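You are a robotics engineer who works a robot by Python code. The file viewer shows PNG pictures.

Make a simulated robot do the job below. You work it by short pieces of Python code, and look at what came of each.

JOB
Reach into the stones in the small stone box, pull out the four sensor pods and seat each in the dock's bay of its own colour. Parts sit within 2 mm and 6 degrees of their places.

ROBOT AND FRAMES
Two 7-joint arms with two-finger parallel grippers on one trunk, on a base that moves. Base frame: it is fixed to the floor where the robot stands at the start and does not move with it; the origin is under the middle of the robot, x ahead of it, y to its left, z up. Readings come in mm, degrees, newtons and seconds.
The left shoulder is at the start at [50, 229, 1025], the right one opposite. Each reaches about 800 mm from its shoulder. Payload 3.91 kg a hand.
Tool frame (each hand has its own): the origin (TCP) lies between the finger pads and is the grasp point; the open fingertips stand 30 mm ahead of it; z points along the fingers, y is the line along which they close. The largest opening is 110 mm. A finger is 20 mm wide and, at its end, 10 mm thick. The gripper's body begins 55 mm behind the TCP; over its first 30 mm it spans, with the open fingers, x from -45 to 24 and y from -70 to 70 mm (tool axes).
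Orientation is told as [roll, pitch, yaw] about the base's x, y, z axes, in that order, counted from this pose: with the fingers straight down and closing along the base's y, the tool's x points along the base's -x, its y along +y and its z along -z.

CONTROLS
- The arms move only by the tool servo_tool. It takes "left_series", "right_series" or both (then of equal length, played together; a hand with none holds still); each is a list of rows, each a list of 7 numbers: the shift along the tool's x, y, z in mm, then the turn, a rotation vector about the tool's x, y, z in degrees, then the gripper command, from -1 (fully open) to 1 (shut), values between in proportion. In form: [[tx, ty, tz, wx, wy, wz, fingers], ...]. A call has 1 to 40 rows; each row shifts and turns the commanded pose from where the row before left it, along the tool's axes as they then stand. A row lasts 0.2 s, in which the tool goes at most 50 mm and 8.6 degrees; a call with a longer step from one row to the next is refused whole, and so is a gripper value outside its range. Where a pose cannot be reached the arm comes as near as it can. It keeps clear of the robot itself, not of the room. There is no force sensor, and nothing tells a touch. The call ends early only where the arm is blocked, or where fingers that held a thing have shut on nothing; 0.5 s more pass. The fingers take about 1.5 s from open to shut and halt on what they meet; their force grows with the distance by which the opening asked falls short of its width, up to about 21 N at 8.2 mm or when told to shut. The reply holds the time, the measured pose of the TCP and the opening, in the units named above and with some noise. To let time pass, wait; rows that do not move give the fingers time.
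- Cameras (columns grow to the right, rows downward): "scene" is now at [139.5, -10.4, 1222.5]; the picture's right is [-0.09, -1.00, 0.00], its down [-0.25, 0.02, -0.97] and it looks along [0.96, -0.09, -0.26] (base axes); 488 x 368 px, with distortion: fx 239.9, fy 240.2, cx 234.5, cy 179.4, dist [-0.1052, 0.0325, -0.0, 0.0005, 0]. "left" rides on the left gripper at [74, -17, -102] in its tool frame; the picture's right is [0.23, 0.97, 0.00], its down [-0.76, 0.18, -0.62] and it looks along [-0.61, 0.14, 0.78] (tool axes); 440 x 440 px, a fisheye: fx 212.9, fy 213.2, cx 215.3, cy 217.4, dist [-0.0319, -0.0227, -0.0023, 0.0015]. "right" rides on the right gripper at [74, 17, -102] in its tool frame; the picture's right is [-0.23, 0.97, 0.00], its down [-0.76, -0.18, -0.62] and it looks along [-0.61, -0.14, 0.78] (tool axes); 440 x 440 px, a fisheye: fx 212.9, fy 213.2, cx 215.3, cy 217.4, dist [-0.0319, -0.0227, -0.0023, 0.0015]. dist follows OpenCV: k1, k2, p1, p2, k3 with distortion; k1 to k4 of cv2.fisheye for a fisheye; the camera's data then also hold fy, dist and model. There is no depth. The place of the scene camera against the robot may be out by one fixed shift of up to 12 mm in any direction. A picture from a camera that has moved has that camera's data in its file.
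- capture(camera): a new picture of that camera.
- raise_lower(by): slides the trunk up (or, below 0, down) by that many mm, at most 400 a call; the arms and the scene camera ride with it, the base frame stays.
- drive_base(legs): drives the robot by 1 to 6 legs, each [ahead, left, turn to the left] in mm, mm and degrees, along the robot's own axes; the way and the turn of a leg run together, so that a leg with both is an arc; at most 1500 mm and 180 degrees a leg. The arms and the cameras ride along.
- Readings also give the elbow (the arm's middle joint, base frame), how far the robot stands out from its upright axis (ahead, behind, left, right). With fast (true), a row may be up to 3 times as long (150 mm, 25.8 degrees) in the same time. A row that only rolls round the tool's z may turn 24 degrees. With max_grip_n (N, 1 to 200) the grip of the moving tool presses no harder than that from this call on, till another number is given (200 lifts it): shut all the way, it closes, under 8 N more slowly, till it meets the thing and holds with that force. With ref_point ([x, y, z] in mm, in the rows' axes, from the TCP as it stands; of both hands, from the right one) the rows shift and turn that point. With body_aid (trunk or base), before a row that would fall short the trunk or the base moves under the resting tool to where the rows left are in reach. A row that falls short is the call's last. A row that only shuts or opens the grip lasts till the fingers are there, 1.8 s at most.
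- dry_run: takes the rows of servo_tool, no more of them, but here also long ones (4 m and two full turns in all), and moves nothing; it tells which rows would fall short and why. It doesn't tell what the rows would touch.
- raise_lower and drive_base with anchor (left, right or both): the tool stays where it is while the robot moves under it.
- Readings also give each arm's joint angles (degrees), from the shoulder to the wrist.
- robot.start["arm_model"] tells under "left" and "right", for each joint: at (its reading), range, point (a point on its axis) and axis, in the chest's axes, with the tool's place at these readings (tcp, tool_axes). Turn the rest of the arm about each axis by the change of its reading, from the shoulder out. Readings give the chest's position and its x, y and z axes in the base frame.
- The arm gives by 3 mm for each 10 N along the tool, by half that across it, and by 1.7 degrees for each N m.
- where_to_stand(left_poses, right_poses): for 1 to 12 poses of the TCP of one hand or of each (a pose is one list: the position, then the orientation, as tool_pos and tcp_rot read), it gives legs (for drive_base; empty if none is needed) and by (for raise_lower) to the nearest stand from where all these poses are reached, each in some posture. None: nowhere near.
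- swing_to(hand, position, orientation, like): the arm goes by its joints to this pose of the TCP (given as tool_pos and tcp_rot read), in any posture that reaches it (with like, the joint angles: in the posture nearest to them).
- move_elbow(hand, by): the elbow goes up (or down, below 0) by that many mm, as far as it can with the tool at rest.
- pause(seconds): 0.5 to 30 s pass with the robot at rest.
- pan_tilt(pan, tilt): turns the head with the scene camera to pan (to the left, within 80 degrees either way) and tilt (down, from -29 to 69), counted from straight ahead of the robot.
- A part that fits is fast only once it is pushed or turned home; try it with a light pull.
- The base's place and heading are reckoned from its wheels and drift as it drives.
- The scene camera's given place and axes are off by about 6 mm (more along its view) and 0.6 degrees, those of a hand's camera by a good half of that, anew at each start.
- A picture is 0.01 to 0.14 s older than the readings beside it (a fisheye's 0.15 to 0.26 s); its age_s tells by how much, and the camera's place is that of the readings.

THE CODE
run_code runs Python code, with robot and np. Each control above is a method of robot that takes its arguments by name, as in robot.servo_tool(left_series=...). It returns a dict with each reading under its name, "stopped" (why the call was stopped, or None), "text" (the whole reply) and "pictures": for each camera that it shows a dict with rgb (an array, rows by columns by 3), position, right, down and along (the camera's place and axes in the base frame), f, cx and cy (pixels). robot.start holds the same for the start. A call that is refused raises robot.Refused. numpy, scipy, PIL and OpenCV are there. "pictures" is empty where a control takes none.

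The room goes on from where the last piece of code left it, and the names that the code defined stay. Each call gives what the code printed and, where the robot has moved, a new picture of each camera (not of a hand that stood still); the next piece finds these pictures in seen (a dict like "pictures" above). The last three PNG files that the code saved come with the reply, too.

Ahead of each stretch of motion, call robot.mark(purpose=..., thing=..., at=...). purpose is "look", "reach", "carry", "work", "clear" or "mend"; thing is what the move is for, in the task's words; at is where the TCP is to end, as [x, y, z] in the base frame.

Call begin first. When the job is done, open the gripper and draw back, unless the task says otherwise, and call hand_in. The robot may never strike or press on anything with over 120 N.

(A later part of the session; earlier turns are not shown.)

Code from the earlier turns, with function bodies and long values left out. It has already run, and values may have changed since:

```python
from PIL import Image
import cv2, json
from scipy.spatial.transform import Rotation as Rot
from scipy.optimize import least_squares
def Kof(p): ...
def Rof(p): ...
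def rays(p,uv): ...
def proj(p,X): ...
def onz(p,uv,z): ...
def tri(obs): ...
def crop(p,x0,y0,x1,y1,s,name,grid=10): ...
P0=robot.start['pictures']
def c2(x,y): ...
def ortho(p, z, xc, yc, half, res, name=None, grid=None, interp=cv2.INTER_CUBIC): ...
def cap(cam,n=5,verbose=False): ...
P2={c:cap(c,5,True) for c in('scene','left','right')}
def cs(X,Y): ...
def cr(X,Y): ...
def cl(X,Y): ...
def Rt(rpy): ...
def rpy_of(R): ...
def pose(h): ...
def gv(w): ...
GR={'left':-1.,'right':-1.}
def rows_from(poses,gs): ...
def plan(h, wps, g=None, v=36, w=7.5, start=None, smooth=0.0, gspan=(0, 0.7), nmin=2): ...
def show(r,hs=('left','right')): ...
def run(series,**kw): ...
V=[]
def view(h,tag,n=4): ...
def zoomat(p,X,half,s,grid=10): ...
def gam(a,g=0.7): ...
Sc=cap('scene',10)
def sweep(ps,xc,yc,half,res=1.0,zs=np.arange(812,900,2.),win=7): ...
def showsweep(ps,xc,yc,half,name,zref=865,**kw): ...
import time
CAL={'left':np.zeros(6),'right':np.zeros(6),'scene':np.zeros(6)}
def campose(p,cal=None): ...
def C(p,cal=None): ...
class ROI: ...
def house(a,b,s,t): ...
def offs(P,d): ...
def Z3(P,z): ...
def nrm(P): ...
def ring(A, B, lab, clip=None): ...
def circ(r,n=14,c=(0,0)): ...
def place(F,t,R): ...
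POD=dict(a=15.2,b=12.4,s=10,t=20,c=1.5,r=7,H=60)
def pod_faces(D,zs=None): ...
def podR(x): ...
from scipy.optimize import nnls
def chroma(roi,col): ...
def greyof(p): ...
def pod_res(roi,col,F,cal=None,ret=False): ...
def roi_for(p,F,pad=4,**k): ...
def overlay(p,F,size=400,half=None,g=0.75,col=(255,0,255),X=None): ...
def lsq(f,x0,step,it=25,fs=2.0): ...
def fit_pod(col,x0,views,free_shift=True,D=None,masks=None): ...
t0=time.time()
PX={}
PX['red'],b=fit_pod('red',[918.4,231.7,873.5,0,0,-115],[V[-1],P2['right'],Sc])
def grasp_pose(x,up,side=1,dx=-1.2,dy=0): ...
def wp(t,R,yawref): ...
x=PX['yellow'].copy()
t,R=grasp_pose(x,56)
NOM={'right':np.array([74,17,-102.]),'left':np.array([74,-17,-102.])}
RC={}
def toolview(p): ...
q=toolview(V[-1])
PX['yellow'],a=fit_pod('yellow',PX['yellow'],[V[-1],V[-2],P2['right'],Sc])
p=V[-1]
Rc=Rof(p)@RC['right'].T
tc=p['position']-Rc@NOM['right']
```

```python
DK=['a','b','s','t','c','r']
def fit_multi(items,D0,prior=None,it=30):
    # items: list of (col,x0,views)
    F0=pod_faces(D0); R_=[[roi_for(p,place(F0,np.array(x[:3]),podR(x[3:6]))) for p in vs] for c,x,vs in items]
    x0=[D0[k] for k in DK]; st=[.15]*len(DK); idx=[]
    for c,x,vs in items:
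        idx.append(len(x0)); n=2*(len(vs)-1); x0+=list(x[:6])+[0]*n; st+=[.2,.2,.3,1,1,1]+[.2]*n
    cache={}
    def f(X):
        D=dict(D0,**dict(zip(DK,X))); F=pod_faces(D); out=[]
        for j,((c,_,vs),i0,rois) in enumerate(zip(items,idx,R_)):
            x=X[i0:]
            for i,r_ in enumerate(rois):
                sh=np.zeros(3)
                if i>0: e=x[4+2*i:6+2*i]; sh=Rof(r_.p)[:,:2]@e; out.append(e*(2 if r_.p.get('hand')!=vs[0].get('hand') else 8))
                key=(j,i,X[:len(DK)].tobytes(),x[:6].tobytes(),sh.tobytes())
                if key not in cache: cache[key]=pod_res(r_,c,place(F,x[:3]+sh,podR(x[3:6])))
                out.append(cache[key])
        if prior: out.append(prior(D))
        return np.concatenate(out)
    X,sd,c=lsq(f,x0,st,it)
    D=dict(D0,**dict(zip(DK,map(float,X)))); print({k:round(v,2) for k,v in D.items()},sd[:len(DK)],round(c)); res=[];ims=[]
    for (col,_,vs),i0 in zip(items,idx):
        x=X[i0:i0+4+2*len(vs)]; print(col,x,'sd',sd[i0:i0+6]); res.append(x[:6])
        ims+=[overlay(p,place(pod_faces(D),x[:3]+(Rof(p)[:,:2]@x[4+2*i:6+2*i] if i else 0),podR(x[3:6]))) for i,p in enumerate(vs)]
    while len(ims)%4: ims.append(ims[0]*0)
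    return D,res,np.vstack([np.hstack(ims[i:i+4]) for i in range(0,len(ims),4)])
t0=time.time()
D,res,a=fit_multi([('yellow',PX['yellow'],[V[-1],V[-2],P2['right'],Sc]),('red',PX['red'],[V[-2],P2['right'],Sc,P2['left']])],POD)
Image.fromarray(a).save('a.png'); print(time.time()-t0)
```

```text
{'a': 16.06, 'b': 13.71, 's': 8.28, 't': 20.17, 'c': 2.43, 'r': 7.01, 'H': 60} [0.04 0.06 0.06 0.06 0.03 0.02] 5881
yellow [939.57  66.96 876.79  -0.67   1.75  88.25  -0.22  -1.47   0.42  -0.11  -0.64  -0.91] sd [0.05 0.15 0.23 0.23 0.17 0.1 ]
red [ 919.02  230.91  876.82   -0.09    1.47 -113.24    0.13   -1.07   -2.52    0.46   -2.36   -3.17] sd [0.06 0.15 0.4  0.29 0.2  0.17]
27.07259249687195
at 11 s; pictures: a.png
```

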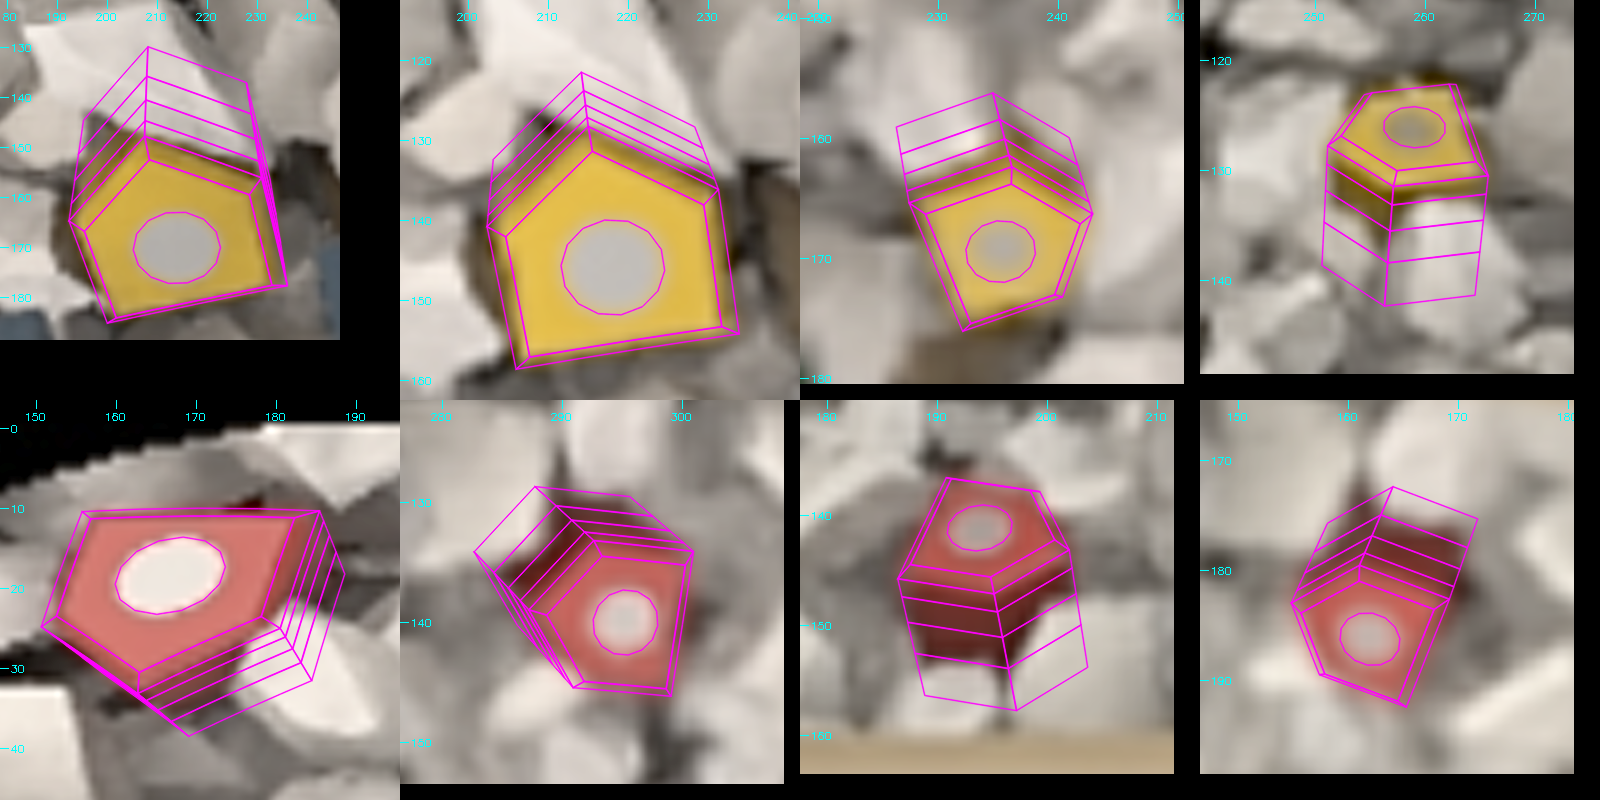

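```python
POD=D; PX['yellow'],PX['red']=res
def tcp_cam(p):
    h=p['hand']; Rc=Rof(p)@RC[h].T; return p['position']-Rc@NOM[h],Rc
x=PX['yellow'].copy(); x[3:5]=[-0.3,0.8]
t1,R=grasp_pose(x,40,dx=-2,dy=0.4); t2,_=grasp_pose(x,15,dx=-2,dy=0.4)
rows=plan('right',[wp(t1,R,-90),wp(t2,R,-90)],v=7,w=4,start=tcp_cam(V[-1])); print(len(rows),t2)
run({'right':rows})
p=view('right','y3'); print(tcp_cam(p)[0])
crop(p,140,130,300,280,6,'a.png',10);
```

```text
8 [939.32  65.05 891.8 ]
t 13.5 stopped None chest [393.4, 233.3, 1164.8]
right [938.2, 66.7, 897.0] [-1.1, 0.2, -91.9] w 38.0 q [90.8, 9.8, -108.7, 58.9, -78.6, 75.5, -51.3] elbow [700.5, -90.4, 1163.1]
[936.88  66.51 895.86]
at 14 s; pictures: scene, right, a.png
```

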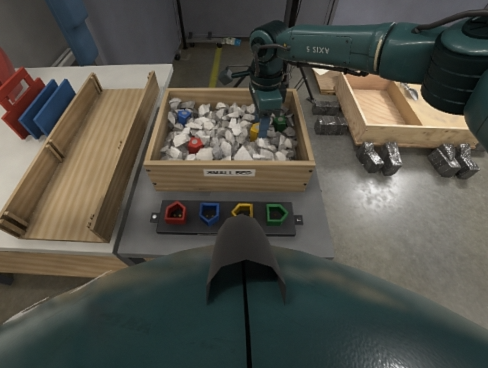

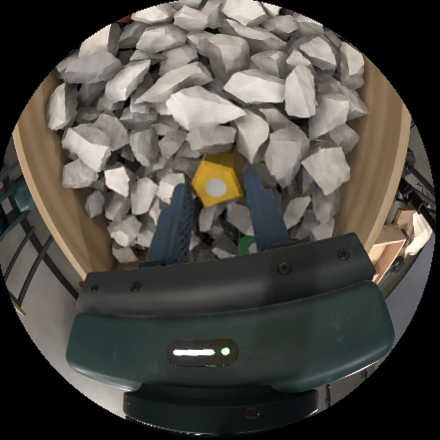

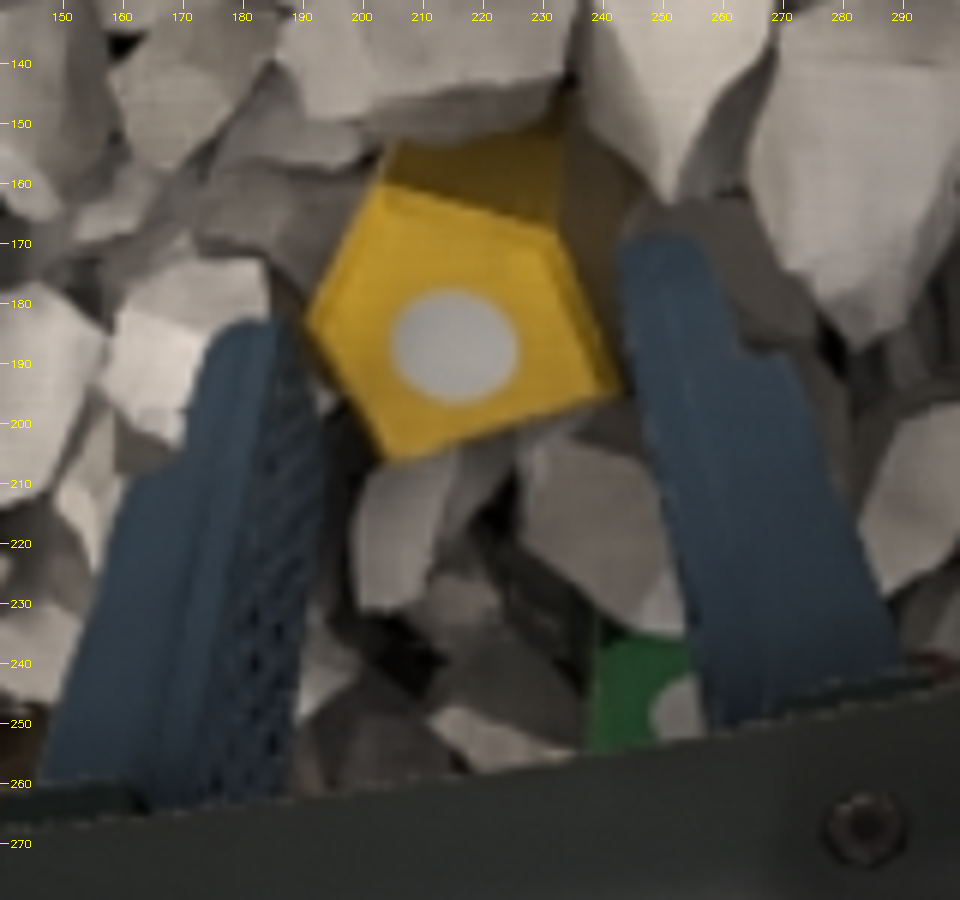

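```python
def intool(p,x,side=1):
    tc,Rc=tcp_cam(p)
    return Rc.T@(x[:3]-tc),Rot.from_matrix(Rc.T@podR(x[3:6])@np.diag([side,-side,-1])).as_rotvec(degrees=True)
Sc2=cap('scene',8)
x0=np.r_[onz(V[-1],(215.5,187),875)[0],0,0,98]
x,a=fit_pod('yellow',x0,[V[-1]]); print(intool(V[-1],x))
Image.fromarray(a).resize((800,800)).save('a.png')
Image.fromarray(np.vstack([crop(Sc,150,85,315,170,7,None),crop(Sc2,150,85,315,170,7,None)])).save('b.png')
```

```text
yellow [936.86  69.13 873.18  -3.11  -2.6   98.42] sd [0.03 0.08 0.15 0.16 0.13 0.11] cost 3955 axis [-0.045, 0.054, 0.997]
(array([ 2.59,  0.33, 22.69]), array([ -3.53,  -3.44, -10.51]))
at 19 s; pictures: a.png, b.png
```

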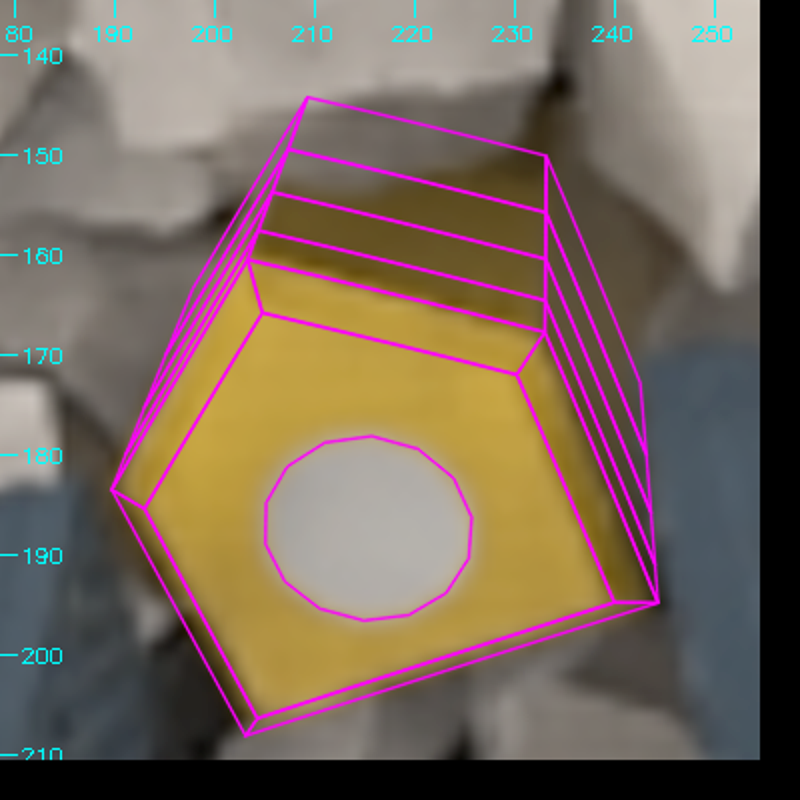

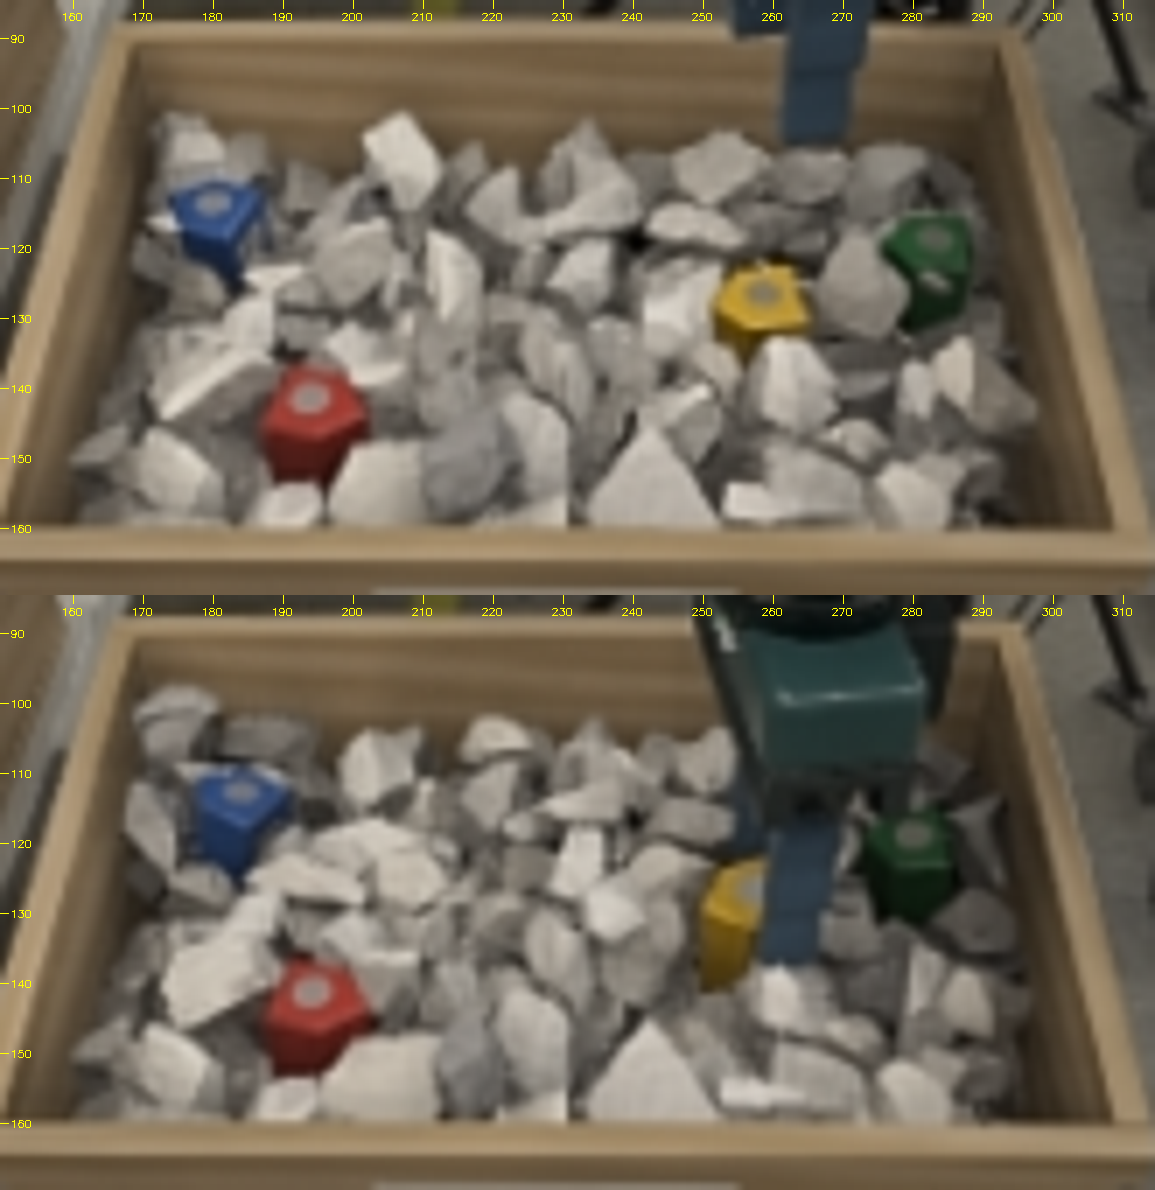

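```python
p=view('right','y4',2); print(tcp_cam(p)[0])
Image.fromarray(np.hstack([gam(crop(V[-2],130,130,290,270,5,None,10)),gam(crop(p,130,130,290,270,5,None,10))])).save('a.png')
```

```text
[936.88  66.34 895.92]
at 24 s; pictures: a.png
```

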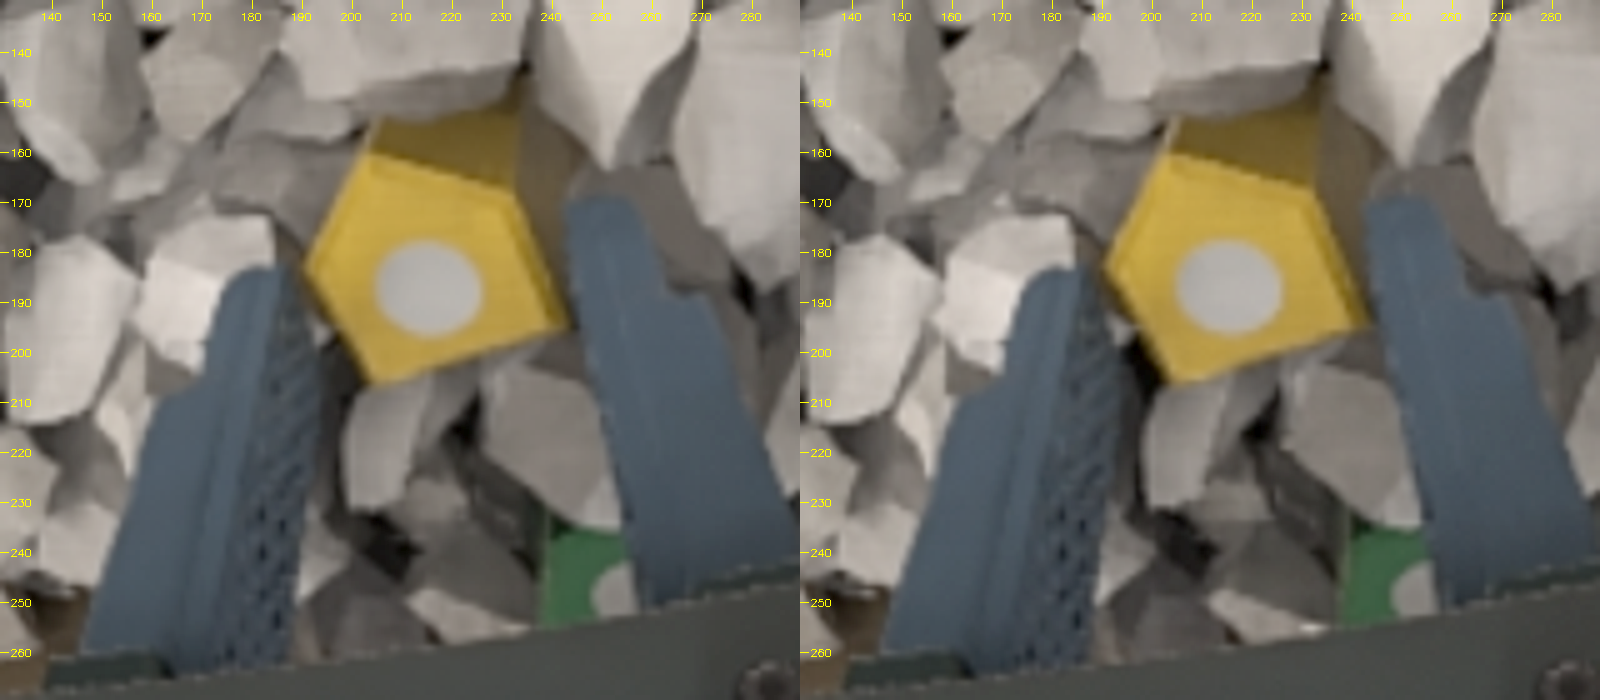

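```python
g=GR['right']
rows=[[dx,0,1.4,0,-0.5,-1.6,g] for dx in(-3,-3,4,4,3,-4)]
run({'right':rows})
p=view('right','y5',2); print(tcp_cam(p)[0])
Image.fromarray(gam(crop(p,130,130,290,270,6,None,10))).save('a.png')
```

```text
t 29.2 stopped None chest [393.4, 233.6, 1165.4]
right [937.7, 69.1, 893.8] [-1.4, -2.6, -82.2] w 37.3 q [90.6, 8.0, -109.5, 57.7, -80.3, 76.5, -60.0] elbow [700.9, -84.1, 1161.8]
[940.06  68.08 893.21]
at 30 s; pictures: scene, right, a.png
```

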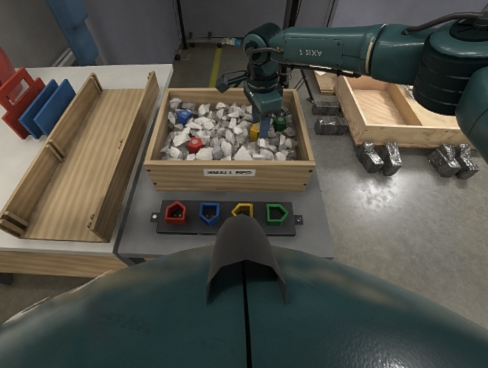

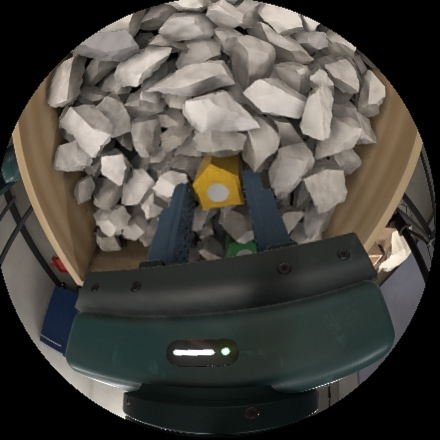

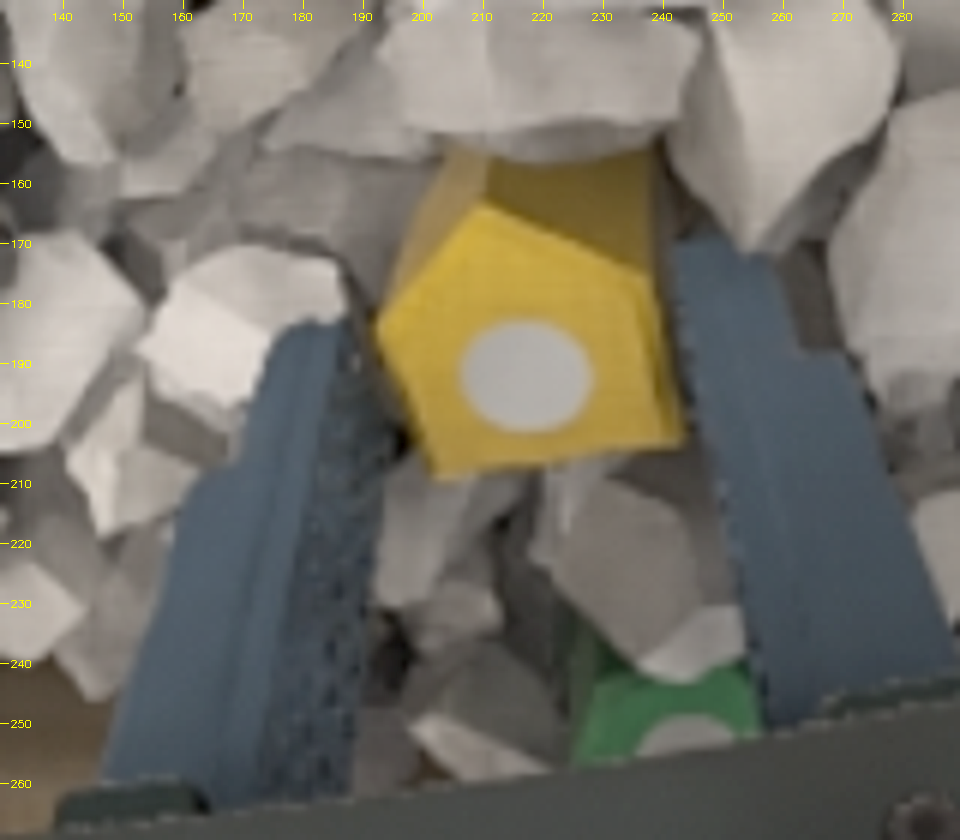

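```python
run({'right':[[0,0,0,0,0,0,1]]})
p=view('right','y6',2); print(tcp_cam(p)[0])
Image.fromarray(gam(crop(p,130,130,290,270,6,None,10))).save('a.png')
x0=np.r_[onz(p,(217,192),873)[0],-3,-1,98]
x,a=fit_pod('yellow',x0,[p]); print(intool(p,x))
```

```text
t 34.3 stopped None chest [394.0, 233.7, 1164.1]
right [939.7, 66.0, 885.3] [-0.8, -2.8, -82.0] w 31.0 q [90.2, 8.3, -110.0, 58.4, -81.3, 75.2, -59.7] elbow [700.3, -86.4, 1155.6]
[939.94  66.   884.87]
yellow [938.79  66.29 872.34  -1.92  -1.68  97.21] sd [0.02 0.1  0.14 0.16 0.14 0.13] cost 6239 axis [-0.029, 0.034, 0.999]
(array([ 1.08, -0.94, 12.5 ]), array([-2.08,  0.76,  0.89]))
at 35 s; pictures: scene, right, a.png
```

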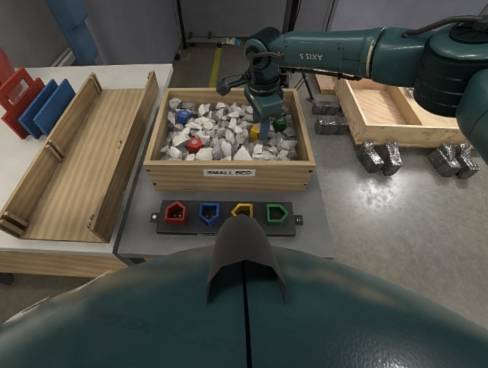

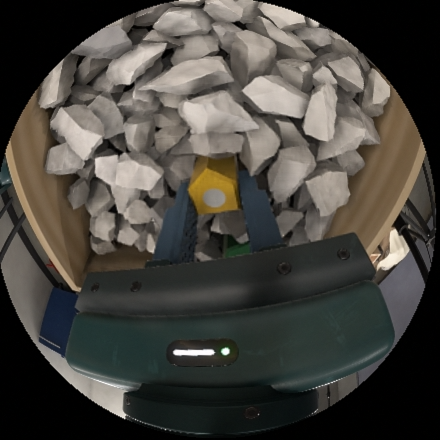

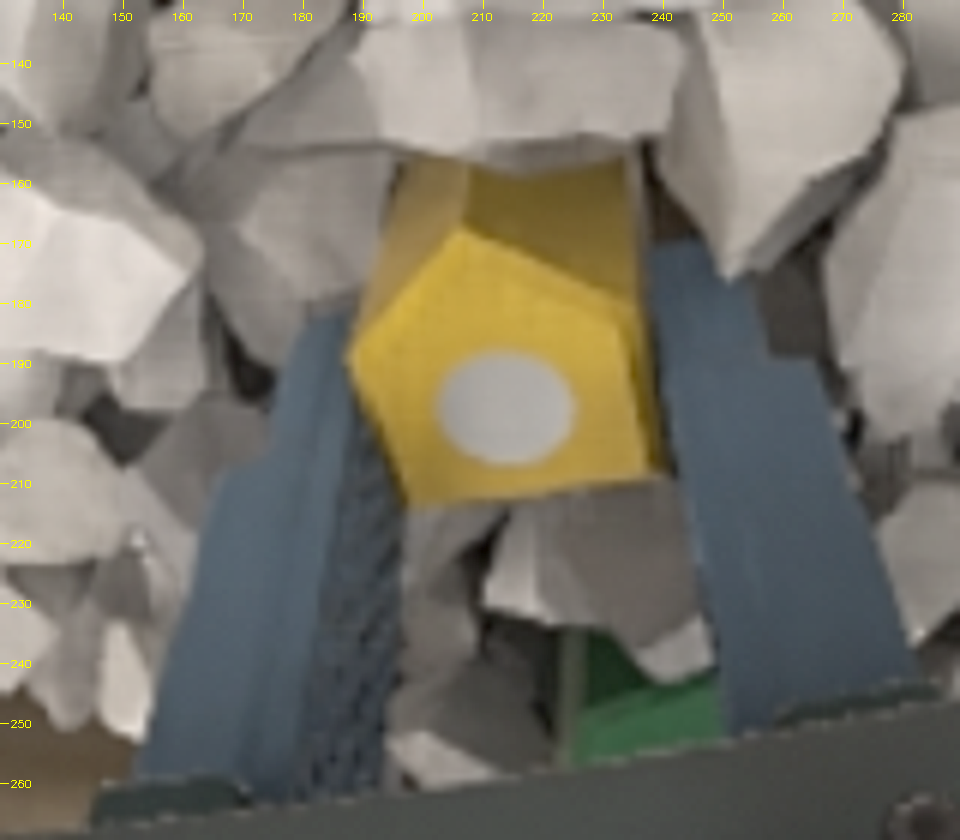

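```python
robot.mark(purpose="carry",thing="yellow sensor pod",at=[736,147,888])
t,R=pose('right'); e=rpy_of(R)
r1=plan('right',[[t[0],t[1]+1.5,t[2]+45,*e]],v=10)
def endpose(t,R,rows):
    for a in rows: t=t+R@np.array(a[:3]); R=R@Rot.from_rotvec(a[3:6],degrees=True).as_matrix()
    return t,R
r2=plan('right',[[t[0]-12,t[1]+6,1005,0,0,-88]],v=22,start=endpose(t,R,r1))
run({'right':r1+r2})
p=view('right','y7',3); print(tcp_cam(p)[0])
Sc3=cap('scene',4)
Image.fromarray(gam(crop(p,130,110,290,250,6,None,10))).save('a.png')
crop(Sc3,135,60,325,245,6,'b.png');
```

```text
t 37.5 stopped None chest [394.0, 233.6, 1164.1]
right [927.1, 72.3, 1005.6] [-0.4, -0.3, -88.1] w 29.6 q [102.3, 12.3, -105.8, 65.8, -73.5, 83.8, -51.8] elbow [687.6, -101.6, 1224.3]
[ 928.56   72.71 1003.65]
at 38 s; pictures: scene, right, a.png, b.png
```

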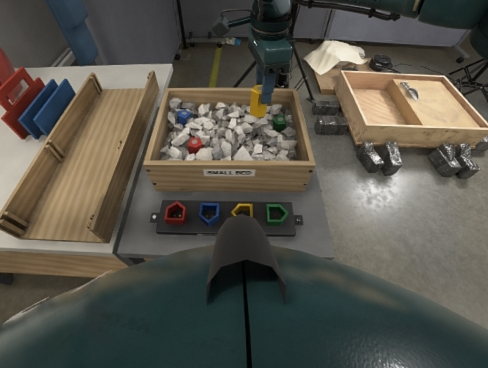

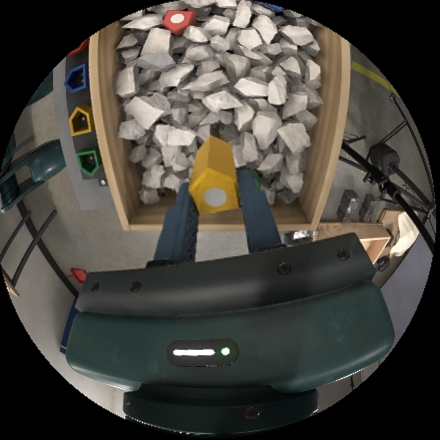

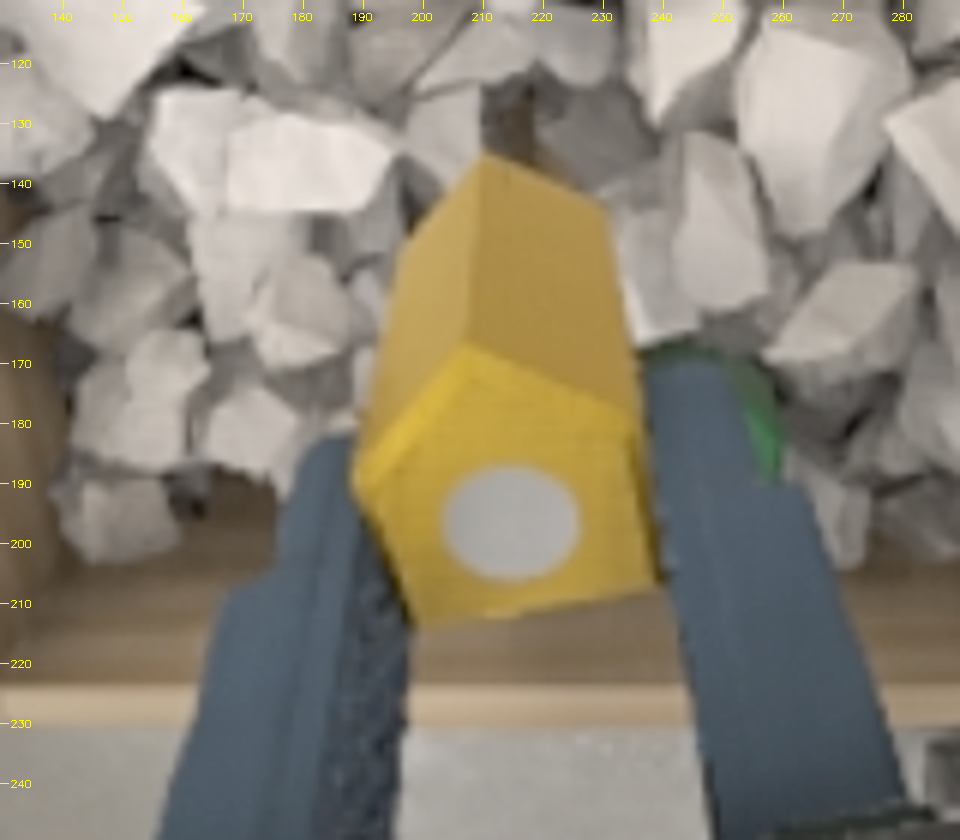

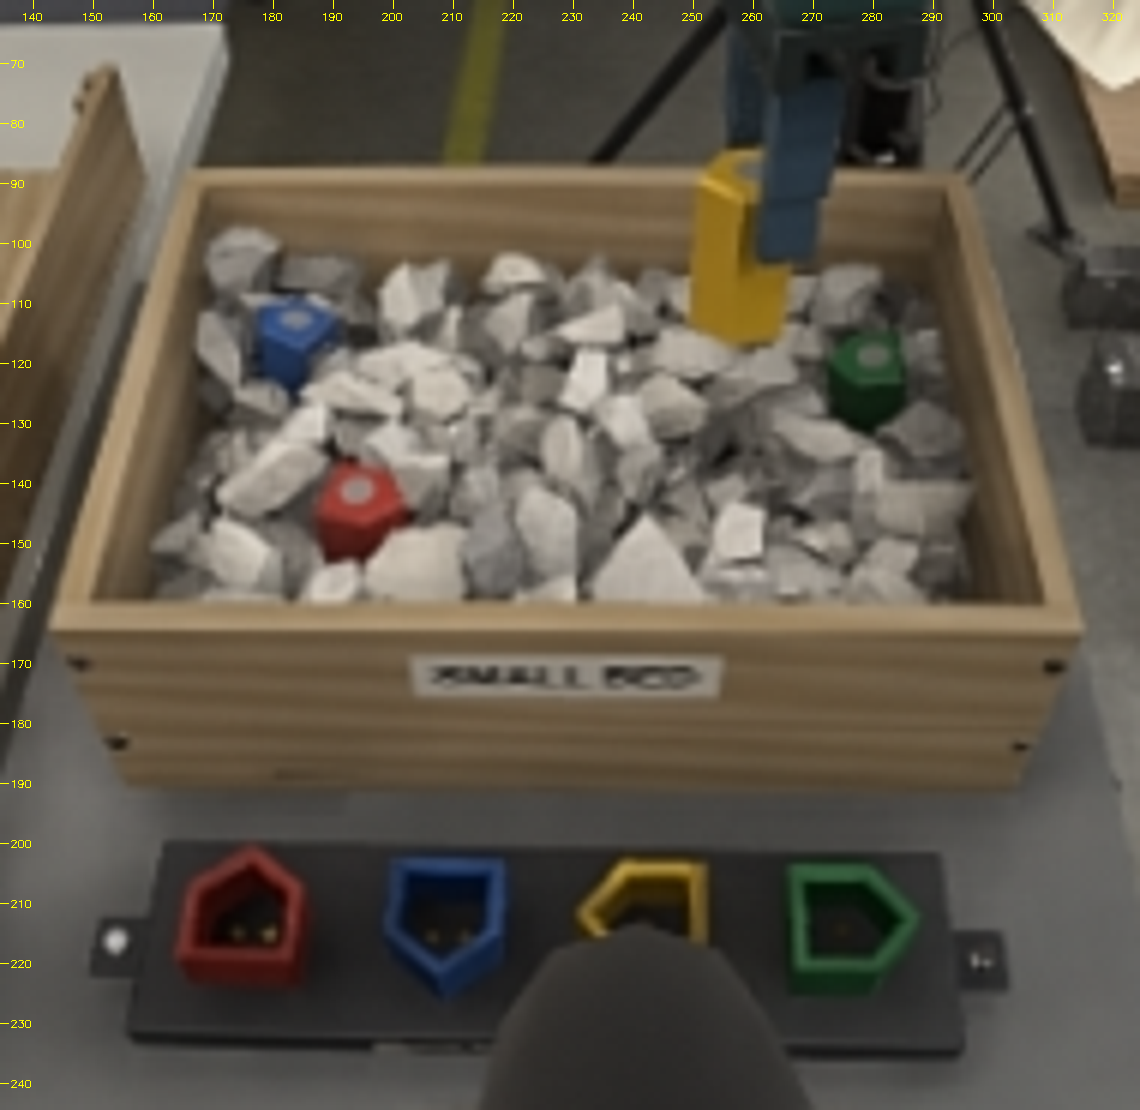

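```python
run({'right':plan('right',[[790,127,1003,0,0,-99],[766,136,995,0,0,-101]],v=34)})
p=view('right','y8',4); print(tcp_cam(p)[0])
Image.fromarray(gam(crop(p,90,0,310,240,5,None,10))).save('a.png')
```

```text
t 39.9 stopped None chest [394.1, 233.5, 1164.6]
right [767.3, 134.7, 995.1] [-0.2, 0.0, -100.9] w 29.6 q [108.7, 19.4, -106.5, 107.8, -75.6, 75.4, -5.9] elbow [664.6, -140.3, 1255.0]
[767.92 135.54 994.1 ]
at 40 s; pictures: scene, right, a.png
```

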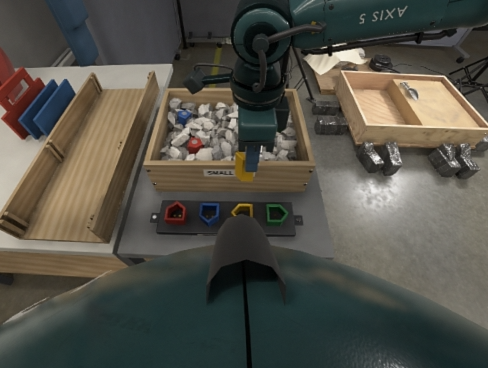

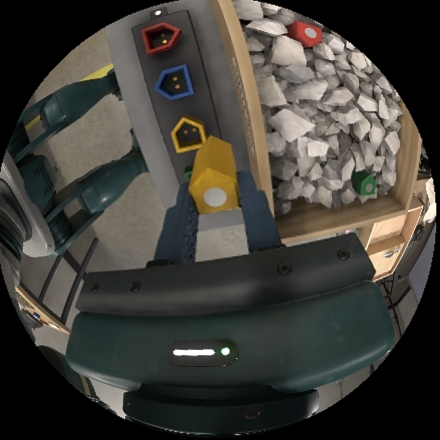

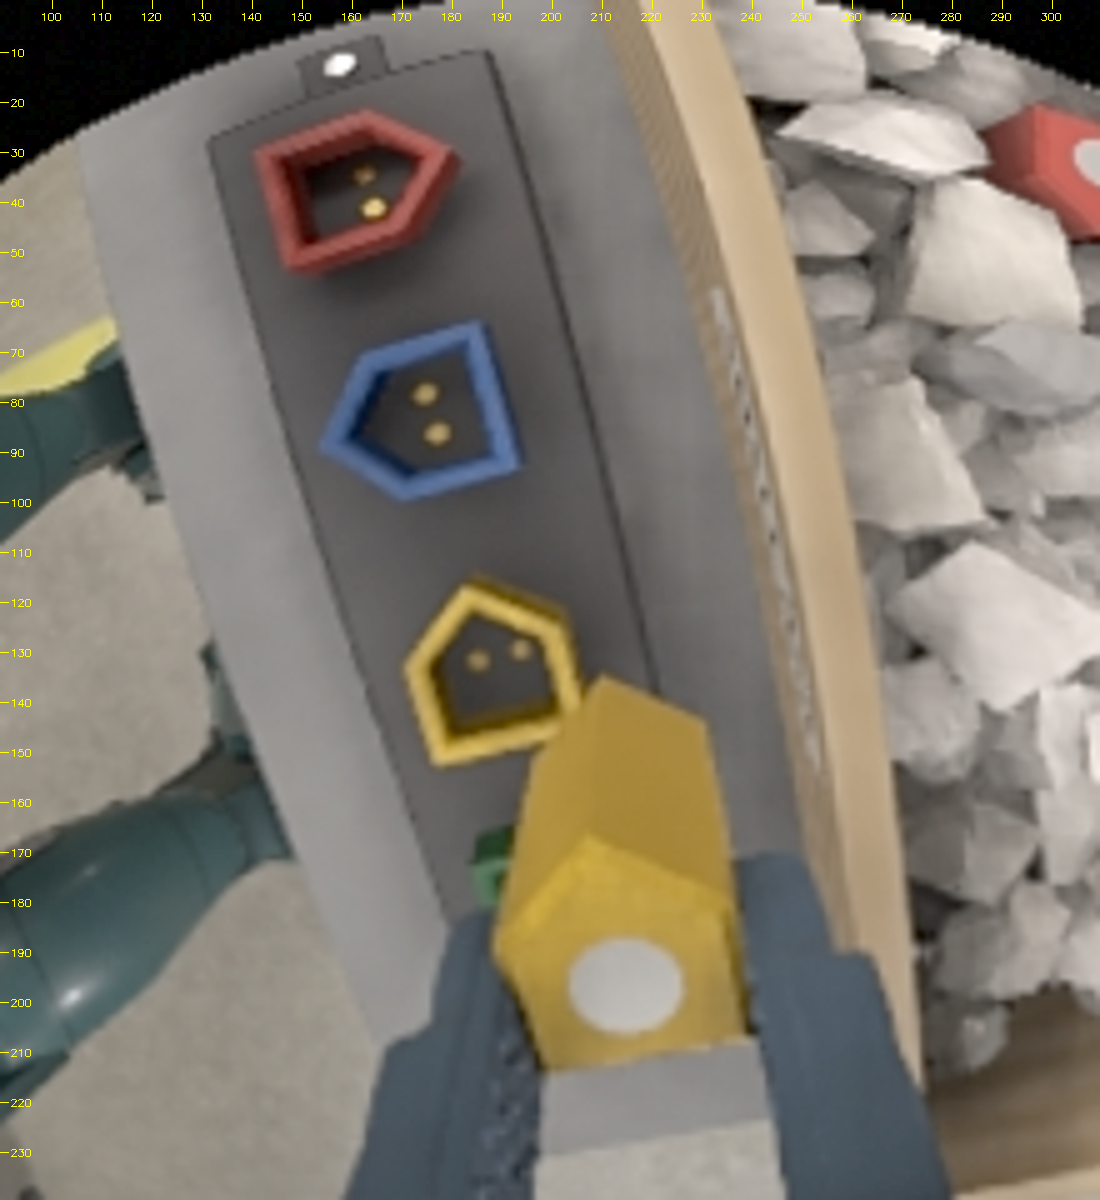

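```python
from scipy import ndimage as ndi
BAY=dict(ba=16.8,bb=14.5,bs=8.7,bt=21,bw=4.3,bc=2.0,bd=22,pin=6,px=0)
BK=list(BAY)
def bay_faces(B):
    I=house(B['ba'],B['bb'],B['bs'],B['bt']); O=offs(I,B['bw']); Mo=offs(I,B['bc']); cz=B.get('cz',2.5)
    thr=Z3(I,-cz); F=[('floor',Z3(I,-B['bd']),thr)]
    for i,sg in enumerate((1,-1)): F.append((f'pin{i}',Z3(circ(2.8,8,(B['px'],sg*B['pin'])),-B['bd']+.3),thr))
    F+=[(l,P[::-1],c) for l,P,c in ring(thr,Z3(I,-B['bd']),'in',thr)]
    F+=ring(Z3(O,0),Z3(O,-B['bd']),'out')
    F+=[(l,P[::-1],c) for l,P,c in ring(Z3(Mo,0),thr,'ch')]
    F+=[('rim',P,c) for l,P,c in ring(Z3(Mo,0),Z3(O,0),'r')]
    return F
PK=['a','b','s','t','c','r','H','cz']
def held_faces(D):
    P=house(D['a'],D['b'],D['s'],D['t']); T=Z3(offs(P,-D['c']),0)
    return ring(Z3(P,-D['cz']),Z3(P,-D['H']),'s')+ring(T,Z3(P,-D['cz']),'c')+[('top',T,None),('disk',Z3(circ(D['r']),0.2),None)]
IDC=dict(position=np.zeros(3),right=np.array([1.,0,0]),down=np.array([0,1.,0]),along=np.array([0,0,1.]))
class Block:
    # loc(par)->(t,R in camera frame, dims list)
    def __init__(s,p,loc,faces,keys,par,excl=None,wt=1/14.,name=''):
        s.p0=p; s.p=dict(p,**IDC); s.loc=loc; s.faces=faces; s.keys=keys; s.excl=excl; s.wt=wt; s.name=name; s.setup(par)
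    def F(s,t,R,d): return place(s.faces(dict(zip(s.keys,d))),t,R)
    def setup(s,par,dil=2.2):
        F=s.F(*s.loc(par)); uv=proj(s.p,np.vstack([f[1] for f in F])); a=uv.min(0)-7;b=uv.max(0)+8
        sig={'left':0.95,'right':0.65,'scene':0.55}[s.p.get('hand','scene')]
        s.roi=r=ROI(s.p,a[0],a[1],b[0],b[1],sig=sig); sil=sum(r.render(F,np.zeros(6)).values())>.5
        d=ndi.distance_transform_edt(~sil); ins=d<=dil*max(1,sig/.7)
        x0,y0,x1,y1=r.box; ex=s.excl[y0:y1,x0:x1] if s.excl is not None else np.zeros_like(sil)
        ii=ndi.distance_transform_edt(ins|ex,return_distances=False,return_indices=True)
        s.bg=cv2.GaussianBlur(r.img[ii[0],ii[1]],(0,0),0.7); s.m=ins&r.mask&~ex
        v,u=np.nonzero(s.m); s.u=(u-u.mean())/20; s.v=(v-v.mean())/20
    def res(s,t,R,d,full=False):
        M=s.roi.render(s.F(t,R,d),np.zeros(6)); A=np.stack([m[s.m] for m in M.values()],1).astype(float)
        y=s.roi.img[s.m]-(1-A.sum(1))[:,None]*s.bg[s.m]
        n=A.shape[1]; sa=A.sum(0)+1e-6
        A=np.c_[A,A*(s.u[:,None]-(s.u@A)/sa),A*(s.v[:,None]-(s.v@A)/sa)]
        lam=np.r_[np.full(n,.05),np.full(2*n,1.0)]; w0=np.zeros((3*n,3)); w0[:n]=s.roi.img[s.m].mean(0)
        w=np.linalg.solve(A.T@A+np.diag(lam),A.T@y+lam[:,None]*w0)
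        return (A@w-y).ravel()
def solve(par,free,blocks,priors,it=8,fs=8.,verbose=True):
    # free: {name:step}; priors: function(par)->residual vector
    names=list(free); par=dict(par)
    rho=lambda r:2*fs*fs*(np.sqrt(1+(r/fs)**2)-1)
    def cost(q): return sum(rho(b.res(*b.loc(q))).sum()*b.wt**2 for b in blocks)+(priors(q)**2).sum()
    c0=cost(par)
    for k in range(it):
        pert=[dict(par,**{n:par[n]+1e-3}) for n in names]
        r=priors(par); J=np.stack([(priors(q)-r)/1e-3 for q in pert],1); Hs=J.T@J; g=J.T@r
        for b in blocks:
            t,R,d=b.loc(par); d=np.array(d,float); L=[]
            for q in pert:
                t2,R2,d2=b.loc(q); dR=R2@R.T; L.append(np.r_[t2-t,np.degrees([dR[2,1]-dR[1,2],dR[0,2]-dR[2,0],dR[1,0]-dR[0,1]])/2,np.array(d2)-d]/1e-3)
            L=np.array(L).T; r=b.res(t,R,d); Jl=np.zeros((len(r),len(L))); h=np.linalg.norm(t)/b.p['f']*.12*(1 if k%2 else -1)
            for i in range(len(L)):
                if abs(L[i]).max()<1e-7: continue
                e=np.zeros(len(L)); e[i]=h*(2.5 if 3<=i<6 else 1)
                Jl[:,i]=(b.res(t+e[:3],Rot.from_rotvec(e[3:6],degrees=True).as_matrix()@R,d+e[6:])-r)/e[i]
            w=b.wt**2/np.sqrt(1+(r/fs)**2); Hs+=L.T@(Jl.T@(Jl*w[:,None]))@L; g+=L.T@(Jl.T@(w*r))
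        dx=-np.linalg.solve(Hs+np.diag([1/free[n]**2 for n in names]),g); best=None
        for al in(1.6,1,.4):
            q=dict(par,**{n:par[n]+al*x for n,x in zip(names,dx)}); c=cost(q)
            if c<c0 and(best is None or c<best[0]): best=(c,q)
            elif best: break
        if best is None: break
        dc=c0-best[0]; c0,par=best
        if dc<0.3: break
    sd=dict(zip(names,np.sqrt(np.diag(np.linalg.inv(Hs+1e-6*np.eye(len(names)))))))
    if verbose: print('it',k,'cost',round(c0,1),'rms',[(b.name,round(float(np.std(b.res(*b.loc(par)))),1)) for b in blocks])
    return par,sd
def v6(par,pre): return np.array([par.get(f'{pre}{i}',0.) for i in range(6)])
def set6(par,pre,x):
    for i in range(6): par[f'{pre}{i}']=float(x[i])
def rv(x): return cv2.Rodrigues(np.radians(np.array(x,float)))[0]
def toolof(par,p):
    if '_tc' not in p: p['_tc']=tcp_cam(p)
    t,R=p['_tc']; e=v6(par,'v'+p['id']+'_'); return t+e[:3],rv(e[3:])@R
def camtool(par,h):
    c=v6(par,'cal'+h); return NOM[h]+c[:3],rv(c[3:])@RC[h]
def camof(par,p):
    if 'hand' in p:
        t,R=toolof(par,p); o,Q=camtool(par,p['hand']); return t+R@o,R@Q
    e=v6(par,'v'+p['id']+'_')+v6(par,'calscene'); return p['position']+e[:3],rv(e[3:])@Rof(p)
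BI={'red':(1.5,0),'blue':(.5,180),'yellow':(-.5,90),'green':(-1.5,-90)}
def baypose(par,col):
    R=rv([0,0,par['dyaw']]); k,h=BI[col]
    return np.array([par['dx'],par['dy'],par['dz']])+R@[0,k*par['sp'],0],R@rv([0,0,h])
def bayblock(par,p,col,excl=None,**k):
    def loc(q):
        o,Q=camof(q,p); t,R=baypose(q,col); return Q.T@(t-o),Q.T@R,[q[x] for x in BK]
    return Block(p,loc,bay_faces,BK,par,excl,name=p['id']+col[0],**k)
def heldpose(par,key,side):
    e=v6(par,key); return e[:3],rv(e[3:])@np.diag([side,-side,-1.])
def heldblock(par,p,key,side,excl=None,**k):
    def loc(q):
        o,Q=camtool(q,p['hand']); t,R=heldpose(q,key,side); return Q.T@(t-o),Q.T@R,[q[x] for x in PK]
    return Block(p,loc,held_faces,PK,par,excl,name=p['id']+'H',**k)
def polymask(p,*polys):
    m=np.zeros(p['rgb'].shape[:2],np.uint8)
    for P in polys: cv2.fillPoly(m,[np.array(P).round().astype(np.int32)],1)
    return m>0
def sheet(par,blocks,name,size=330,nc=4):
    keep=dict(CAL); ims=[overlay(b.p,b.F(*b.loc(par)),size) for b in blocks]
    while len(ims)%nc: ims.append(ims[0]*0)
    Image.fromarray(np.vstack([np.hstack(ims[i:i+nc]) for i in range(0,len(ims),nc)])).save(name)
for v in V: v['id']=v['hand'][0].upper()+v['tag']
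VV={v['id']:v for v in V}; Sc['id']='S1'
par=dict(BAY,**POD,dx=743,dy=182,dz=834,dyaw=-11,sp=70); par['cz']=2.4; par['H']=58
p=VV['Ry8']
print(tri([(p,(189.5,130.5)),cr(413,176)]),tri([(p,(175.9,82.2)),cr(587,155)]),tri([(p,(163.5,37.8)),cr(752,147)]))
print(tri([(p,(177,152.7)),cr(350,136)]),tri([(p,(170.5,133)),cr(428,125)]),tri([(p,(153.3,89)),cr(589,99)]),tri([(p,(194.2,93)),cr(553,210)]))
```

```text
(array([736.2 , 150.52, 814.83]), [[0.2, 0.1], [0.0, -0.1]]) (array([750.48, 220.41, 814.21]), [[0.1, 0.0], [0.0, -0.0]]) (array([765.07, 290.02, 815.24]), [[0.0, 0.0], [0.0, -0.0]])
(array([710.88, 133.73, 832.34]), [[0.0, 0.0], [0.0, -0.0]]) (array([717.41, 162.76, 835.48]), [[-0.0, -0.0], [-0.0, 0.0]]) (array([726.46, 225.58, 837.53]), [[-0.1, -0.0], [-0.0, 0.0]]) (array([767.16, 195.63, 830.81]), [[0.6, 0.2], [0.1, -0.2]])
at 40 s; pictures: none, as the robot has not moved
```

```python
par.update(dx=743.3,dy=185.3,dz=835,dyaw=-11.4,sp=71,bd=21)
def shiftinit(par,p,X,uv):
    # nudge nothing; only report the reprojection offset
    o,Q=camof(par,p); q=dict(p,position=o,right=Q[:,0],down=Q[:,1],along=Q[:,2]); return proj(q,X)-uv
def PV(par,p):
    o,Q=camof(par,p); return dict(p,position=o,right=Q[:,0],down=Q[:,1],along=Q[:,2])
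podmask=polymask(VV['Ry8'],[(210,132),(233,142),(242,210),(190,220),(186,188),(193,149)])
B=[bayblock(par,VV['Ry8'],c,podmask) for c in('red','blue','yellow')]+[bayblock(par,VV['Rfar'],c) for c in BI]
w7=polymask(VV['Ry7'],[(88,20),(87.5,70),(90,110),(95,140),(103,180),(130,180),(130,20)])
B+=[bayblock(par,VV['Ry7'],c,w7) for c in('blue','yellow','green')]
set6(par,'hy',[1,-.5,12,0,0,0])
HB=[heldblock(par,VV['Ry8'],'hy',1,polymask(VV['Ry8'],[(190,125),(208,125),(207,140),(198,151),(190,151)])),heldblock(par,VV['Ry7'],'hy',1)]
sheet(par,B+HB,'a.png')
```

```text
at 40 s; pictures: a.png
```

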